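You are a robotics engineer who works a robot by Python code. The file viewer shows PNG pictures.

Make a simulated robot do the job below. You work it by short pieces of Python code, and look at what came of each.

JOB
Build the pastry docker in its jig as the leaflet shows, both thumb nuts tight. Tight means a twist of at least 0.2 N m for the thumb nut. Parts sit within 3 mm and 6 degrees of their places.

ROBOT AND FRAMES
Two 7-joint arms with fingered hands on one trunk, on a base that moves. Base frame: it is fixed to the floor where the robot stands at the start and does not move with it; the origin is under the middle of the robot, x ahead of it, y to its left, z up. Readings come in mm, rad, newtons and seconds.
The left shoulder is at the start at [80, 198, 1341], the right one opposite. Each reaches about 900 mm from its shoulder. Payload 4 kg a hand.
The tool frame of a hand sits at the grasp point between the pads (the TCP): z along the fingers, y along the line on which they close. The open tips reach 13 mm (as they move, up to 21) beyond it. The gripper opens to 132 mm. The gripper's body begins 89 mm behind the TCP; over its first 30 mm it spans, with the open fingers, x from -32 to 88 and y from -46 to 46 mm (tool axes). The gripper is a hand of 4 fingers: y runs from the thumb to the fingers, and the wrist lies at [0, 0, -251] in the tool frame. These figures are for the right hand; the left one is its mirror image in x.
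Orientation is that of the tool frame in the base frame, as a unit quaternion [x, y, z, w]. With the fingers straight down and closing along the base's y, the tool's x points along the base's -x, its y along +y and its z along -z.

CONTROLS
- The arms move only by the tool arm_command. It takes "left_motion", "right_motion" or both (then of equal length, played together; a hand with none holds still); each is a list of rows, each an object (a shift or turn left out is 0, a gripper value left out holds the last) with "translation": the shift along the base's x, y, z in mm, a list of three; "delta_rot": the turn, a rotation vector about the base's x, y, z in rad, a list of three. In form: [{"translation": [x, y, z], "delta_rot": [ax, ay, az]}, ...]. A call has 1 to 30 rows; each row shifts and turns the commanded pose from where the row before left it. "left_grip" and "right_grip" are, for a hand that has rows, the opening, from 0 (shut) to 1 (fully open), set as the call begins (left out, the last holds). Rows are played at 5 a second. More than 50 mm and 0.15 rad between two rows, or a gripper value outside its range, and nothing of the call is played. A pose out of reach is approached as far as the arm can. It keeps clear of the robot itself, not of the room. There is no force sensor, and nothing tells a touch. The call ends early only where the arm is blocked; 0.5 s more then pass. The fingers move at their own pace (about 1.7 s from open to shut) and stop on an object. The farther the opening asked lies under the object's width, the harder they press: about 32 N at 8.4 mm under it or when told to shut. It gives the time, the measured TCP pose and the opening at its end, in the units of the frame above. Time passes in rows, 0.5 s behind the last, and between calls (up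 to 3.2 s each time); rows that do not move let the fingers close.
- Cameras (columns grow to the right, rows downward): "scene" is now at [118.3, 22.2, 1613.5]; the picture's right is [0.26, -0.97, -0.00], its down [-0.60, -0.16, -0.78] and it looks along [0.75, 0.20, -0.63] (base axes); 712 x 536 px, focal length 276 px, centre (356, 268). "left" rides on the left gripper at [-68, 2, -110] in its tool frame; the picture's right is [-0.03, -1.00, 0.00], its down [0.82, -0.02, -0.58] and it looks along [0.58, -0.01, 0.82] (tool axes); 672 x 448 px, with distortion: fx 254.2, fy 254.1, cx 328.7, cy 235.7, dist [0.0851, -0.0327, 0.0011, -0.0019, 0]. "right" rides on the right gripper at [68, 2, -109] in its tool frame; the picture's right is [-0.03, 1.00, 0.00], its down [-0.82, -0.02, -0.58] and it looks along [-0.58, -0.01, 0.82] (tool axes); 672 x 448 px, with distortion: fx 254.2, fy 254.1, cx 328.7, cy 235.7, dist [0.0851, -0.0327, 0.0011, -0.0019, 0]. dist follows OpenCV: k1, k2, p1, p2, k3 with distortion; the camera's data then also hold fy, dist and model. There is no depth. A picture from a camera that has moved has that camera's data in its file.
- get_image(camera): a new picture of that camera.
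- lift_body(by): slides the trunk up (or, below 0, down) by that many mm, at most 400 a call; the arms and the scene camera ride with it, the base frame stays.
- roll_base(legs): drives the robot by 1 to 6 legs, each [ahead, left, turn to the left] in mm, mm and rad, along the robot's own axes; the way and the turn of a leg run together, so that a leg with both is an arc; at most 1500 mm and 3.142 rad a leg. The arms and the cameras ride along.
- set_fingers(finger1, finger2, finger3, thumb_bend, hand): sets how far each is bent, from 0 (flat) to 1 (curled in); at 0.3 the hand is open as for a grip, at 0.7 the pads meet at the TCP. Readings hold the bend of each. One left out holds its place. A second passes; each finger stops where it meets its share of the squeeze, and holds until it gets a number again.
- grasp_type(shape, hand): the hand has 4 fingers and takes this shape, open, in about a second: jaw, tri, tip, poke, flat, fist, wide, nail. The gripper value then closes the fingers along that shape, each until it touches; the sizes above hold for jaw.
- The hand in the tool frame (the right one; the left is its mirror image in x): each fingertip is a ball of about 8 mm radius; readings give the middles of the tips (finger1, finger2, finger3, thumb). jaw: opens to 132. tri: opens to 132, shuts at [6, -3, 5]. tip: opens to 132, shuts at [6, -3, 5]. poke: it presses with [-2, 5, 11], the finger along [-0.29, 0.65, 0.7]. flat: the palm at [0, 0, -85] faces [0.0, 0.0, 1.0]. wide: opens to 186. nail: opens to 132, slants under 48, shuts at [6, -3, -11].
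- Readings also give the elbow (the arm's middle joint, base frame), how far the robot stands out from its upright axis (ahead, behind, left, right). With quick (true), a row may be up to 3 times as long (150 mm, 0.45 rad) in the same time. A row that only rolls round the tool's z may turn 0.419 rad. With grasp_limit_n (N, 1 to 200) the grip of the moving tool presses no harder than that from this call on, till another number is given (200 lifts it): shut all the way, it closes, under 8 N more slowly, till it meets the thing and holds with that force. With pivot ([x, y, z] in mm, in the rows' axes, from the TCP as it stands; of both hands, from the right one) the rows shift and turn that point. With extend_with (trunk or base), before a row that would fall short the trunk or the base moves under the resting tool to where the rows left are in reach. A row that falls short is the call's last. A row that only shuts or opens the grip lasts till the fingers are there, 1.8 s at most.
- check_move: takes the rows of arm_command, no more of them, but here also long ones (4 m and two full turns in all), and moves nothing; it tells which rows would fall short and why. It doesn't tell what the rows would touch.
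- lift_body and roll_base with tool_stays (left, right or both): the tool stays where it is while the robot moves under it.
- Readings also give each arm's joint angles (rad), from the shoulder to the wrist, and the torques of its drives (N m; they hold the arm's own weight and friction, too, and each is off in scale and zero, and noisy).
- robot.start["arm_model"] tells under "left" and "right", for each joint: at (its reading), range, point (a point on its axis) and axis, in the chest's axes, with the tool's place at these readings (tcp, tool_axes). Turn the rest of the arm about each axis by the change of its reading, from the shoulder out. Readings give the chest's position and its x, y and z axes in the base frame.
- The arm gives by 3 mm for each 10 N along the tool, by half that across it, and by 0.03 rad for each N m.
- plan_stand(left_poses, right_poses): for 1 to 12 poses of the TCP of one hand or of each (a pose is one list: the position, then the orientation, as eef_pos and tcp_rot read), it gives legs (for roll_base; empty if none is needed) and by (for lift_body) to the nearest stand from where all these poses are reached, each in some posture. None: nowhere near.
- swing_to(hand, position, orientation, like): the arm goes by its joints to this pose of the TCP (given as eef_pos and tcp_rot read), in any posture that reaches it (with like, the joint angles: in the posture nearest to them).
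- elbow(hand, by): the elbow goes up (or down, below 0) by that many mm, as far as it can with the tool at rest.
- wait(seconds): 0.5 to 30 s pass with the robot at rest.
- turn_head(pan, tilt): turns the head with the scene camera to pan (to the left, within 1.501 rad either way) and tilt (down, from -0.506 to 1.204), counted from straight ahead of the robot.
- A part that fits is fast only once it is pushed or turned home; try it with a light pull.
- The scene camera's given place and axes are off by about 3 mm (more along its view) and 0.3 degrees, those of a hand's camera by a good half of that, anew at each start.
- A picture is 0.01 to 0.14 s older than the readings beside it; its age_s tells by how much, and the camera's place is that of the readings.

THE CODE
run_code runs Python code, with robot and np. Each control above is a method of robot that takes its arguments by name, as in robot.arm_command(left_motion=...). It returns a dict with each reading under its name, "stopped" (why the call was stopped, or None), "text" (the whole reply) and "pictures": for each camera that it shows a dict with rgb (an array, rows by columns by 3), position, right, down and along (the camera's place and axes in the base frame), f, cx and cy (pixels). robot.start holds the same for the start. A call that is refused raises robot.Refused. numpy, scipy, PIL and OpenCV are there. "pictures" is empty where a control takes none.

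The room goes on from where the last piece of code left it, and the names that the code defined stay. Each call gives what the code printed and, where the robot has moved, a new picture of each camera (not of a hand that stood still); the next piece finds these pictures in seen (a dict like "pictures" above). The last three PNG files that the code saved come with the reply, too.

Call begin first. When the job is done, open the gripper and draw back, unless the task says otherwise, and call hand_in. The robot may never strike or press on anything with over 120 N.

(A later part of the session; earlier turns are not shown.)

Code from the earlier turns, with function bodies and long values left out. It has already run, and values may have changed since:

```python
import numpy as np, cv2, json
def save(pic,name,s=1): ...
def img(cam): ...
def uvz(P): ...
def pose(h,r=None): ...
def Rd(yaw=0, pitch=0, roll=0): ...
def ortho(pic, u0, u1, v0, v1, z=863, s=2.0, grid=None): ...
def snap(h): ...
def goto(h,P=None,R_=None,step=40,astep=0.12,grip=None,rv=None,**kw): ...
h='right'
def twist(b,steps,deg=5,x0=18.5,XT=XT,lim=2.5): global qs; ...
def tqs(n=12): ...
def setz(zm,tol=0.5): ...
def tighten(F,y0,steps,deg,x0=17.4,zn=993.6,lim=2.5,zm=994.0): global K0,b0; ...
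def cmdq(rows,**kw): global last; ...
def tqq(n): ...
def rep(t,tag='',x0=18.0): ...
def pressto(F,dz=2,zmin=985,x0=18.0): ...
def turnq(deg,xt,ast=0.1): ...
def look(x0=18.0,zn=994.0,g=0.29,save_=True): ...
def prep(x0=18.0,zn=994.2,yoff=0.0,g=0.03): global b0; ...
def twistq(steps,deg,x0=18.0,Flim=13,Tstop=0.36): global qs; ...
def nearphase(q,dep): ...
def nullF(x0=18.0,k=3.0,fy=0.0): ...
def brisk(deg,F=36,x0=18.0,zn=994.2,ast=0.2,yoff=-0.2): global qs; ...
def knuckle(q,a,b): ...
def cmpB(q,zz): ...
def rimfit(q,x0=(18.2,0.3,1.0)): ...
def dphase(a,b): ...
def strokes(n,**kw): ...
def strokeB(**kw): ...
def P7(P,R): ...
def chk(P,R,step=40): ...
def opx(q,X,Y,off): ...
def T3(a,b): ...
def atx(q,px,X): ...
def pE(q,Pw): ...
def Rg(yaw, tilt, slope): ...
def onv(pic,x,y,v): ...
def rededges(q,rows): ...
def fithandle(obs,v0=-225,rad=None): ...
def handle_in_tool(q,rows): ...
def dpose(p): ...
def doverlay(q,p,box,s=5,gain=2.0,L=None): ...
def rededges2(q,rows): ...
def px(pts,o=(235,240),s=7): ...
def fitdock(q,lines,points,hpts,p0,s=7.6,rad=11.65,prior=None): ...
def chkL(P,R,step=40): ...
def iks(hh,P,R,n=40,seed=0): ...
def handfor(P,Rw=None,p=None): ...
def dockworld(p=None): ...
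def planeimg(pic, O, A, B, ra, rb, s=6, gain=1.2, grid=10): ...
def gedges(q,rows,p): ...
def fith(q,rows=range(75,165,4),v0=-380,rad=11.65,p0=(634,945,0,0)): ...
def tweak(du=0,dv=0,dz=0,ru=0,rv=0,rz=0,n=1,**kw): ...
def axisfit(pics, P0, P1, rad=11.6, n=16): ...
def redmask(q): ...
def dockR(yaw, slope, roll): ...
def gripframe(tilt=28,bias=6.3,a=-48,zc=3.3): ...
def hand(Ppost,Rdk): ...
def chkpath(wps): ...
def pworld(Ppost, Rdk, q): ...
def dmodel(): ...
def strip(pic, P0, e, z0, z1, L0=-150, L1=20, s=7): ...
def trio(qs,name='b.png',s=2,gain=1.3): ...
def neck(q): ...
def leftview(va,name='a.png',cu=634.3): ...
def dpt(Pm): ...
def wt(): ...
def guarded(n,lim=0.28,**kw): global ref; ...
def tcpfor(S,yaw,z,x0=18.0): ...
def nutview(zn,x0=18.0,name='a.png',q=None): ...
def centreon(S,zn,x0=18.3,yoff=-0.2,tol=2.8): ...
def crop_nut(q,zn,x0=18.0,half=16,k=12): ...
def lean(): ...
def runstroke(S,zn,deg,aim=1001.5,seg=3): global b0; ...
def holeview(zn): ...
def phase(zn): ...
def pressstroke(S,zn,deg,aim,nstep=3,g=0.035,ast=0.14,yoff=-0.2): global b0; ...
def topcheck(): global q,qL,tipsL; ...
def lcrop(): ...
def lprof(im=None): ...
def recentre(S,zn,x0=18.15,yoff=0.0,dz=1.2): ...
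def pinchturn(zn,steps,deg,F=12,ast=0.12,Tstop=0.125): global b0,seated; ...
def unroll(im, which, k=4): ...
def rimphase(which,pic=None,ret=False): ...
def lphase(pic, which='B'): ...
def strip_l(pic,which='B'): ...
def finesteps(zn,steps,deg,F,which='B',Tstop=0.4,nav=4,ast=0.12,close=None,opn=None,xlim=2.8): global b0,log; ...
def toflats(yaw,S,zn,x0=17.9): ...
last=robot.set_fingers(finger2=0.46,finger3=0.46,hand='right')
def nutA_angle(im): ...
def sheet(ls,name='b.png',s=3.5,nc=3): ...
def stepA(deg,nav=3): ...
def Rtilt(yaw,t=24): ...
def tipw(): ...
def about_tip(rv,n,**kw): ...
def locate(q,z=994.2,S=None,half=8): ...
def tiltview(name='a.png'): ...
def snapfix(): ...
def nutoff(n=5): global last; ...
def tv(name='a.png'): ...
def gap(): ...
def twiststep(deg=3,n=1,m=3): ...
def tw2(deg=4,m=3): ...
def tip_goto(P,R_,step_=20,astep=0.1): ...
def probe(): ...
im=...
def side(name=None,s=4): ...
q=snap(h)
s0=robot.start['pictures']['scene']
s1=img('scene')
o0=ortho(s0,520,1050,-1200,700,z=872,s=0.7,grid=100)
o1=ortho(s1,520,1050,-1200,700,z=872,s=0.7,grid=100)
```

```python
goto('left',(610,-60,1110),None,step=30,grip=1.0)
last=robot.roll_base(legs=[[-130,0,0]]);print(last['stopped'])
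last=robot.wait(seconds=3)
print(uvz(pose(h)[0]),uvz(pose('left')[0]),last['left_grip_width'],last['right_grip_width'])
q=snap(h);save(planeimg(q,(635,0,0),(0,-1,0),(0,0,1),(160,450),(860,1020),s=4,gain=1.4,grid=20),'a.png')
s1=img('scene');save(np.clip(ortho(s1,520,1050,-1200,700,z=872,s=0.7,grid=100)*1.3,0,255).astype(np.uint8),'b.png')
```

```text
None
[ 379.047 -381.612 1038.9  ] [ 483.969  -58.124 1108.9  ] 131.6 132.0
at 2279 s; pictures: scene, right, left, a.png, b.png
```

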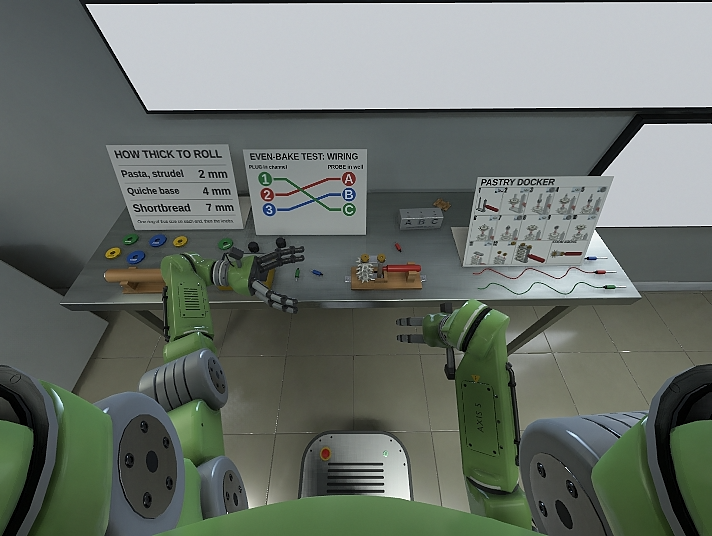

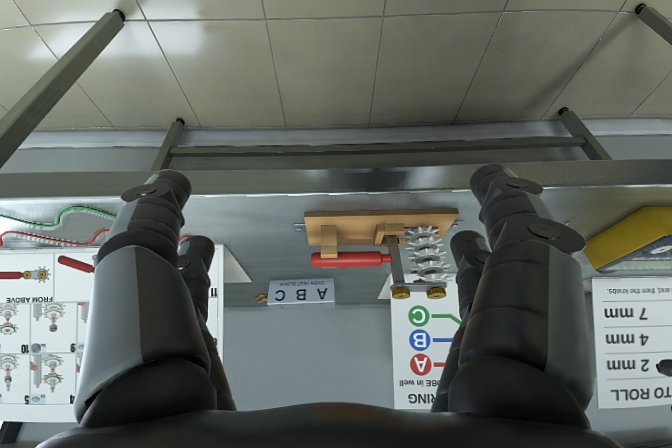

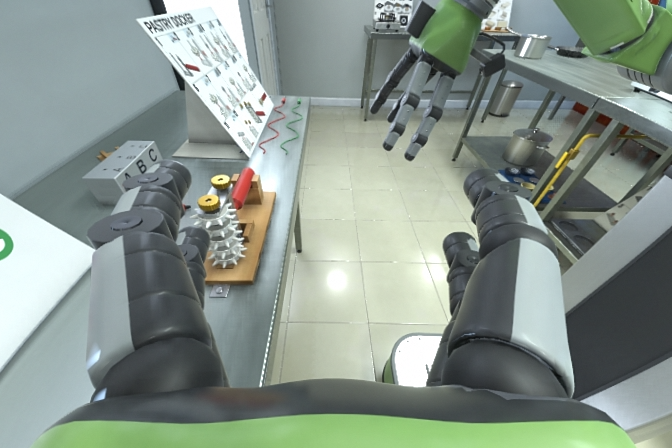

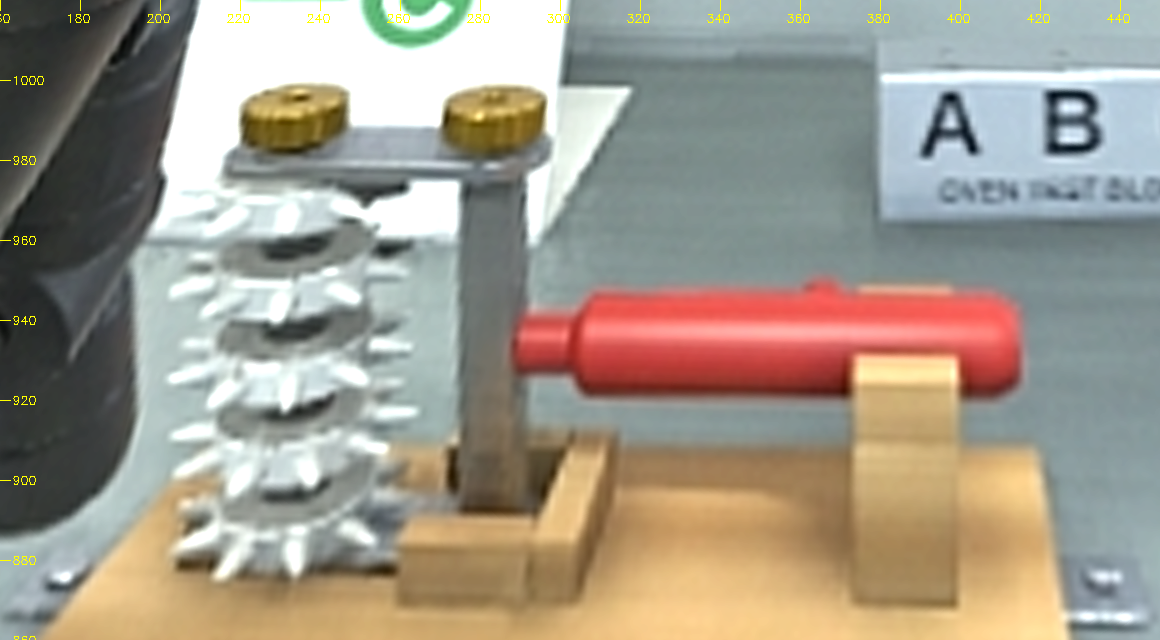

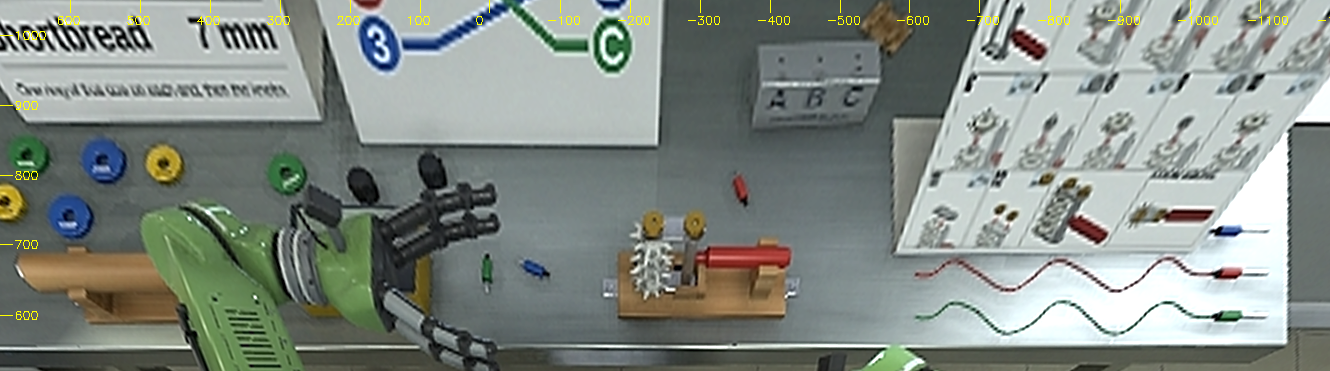

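Request:
hand_in()

```text
Handed in.
```

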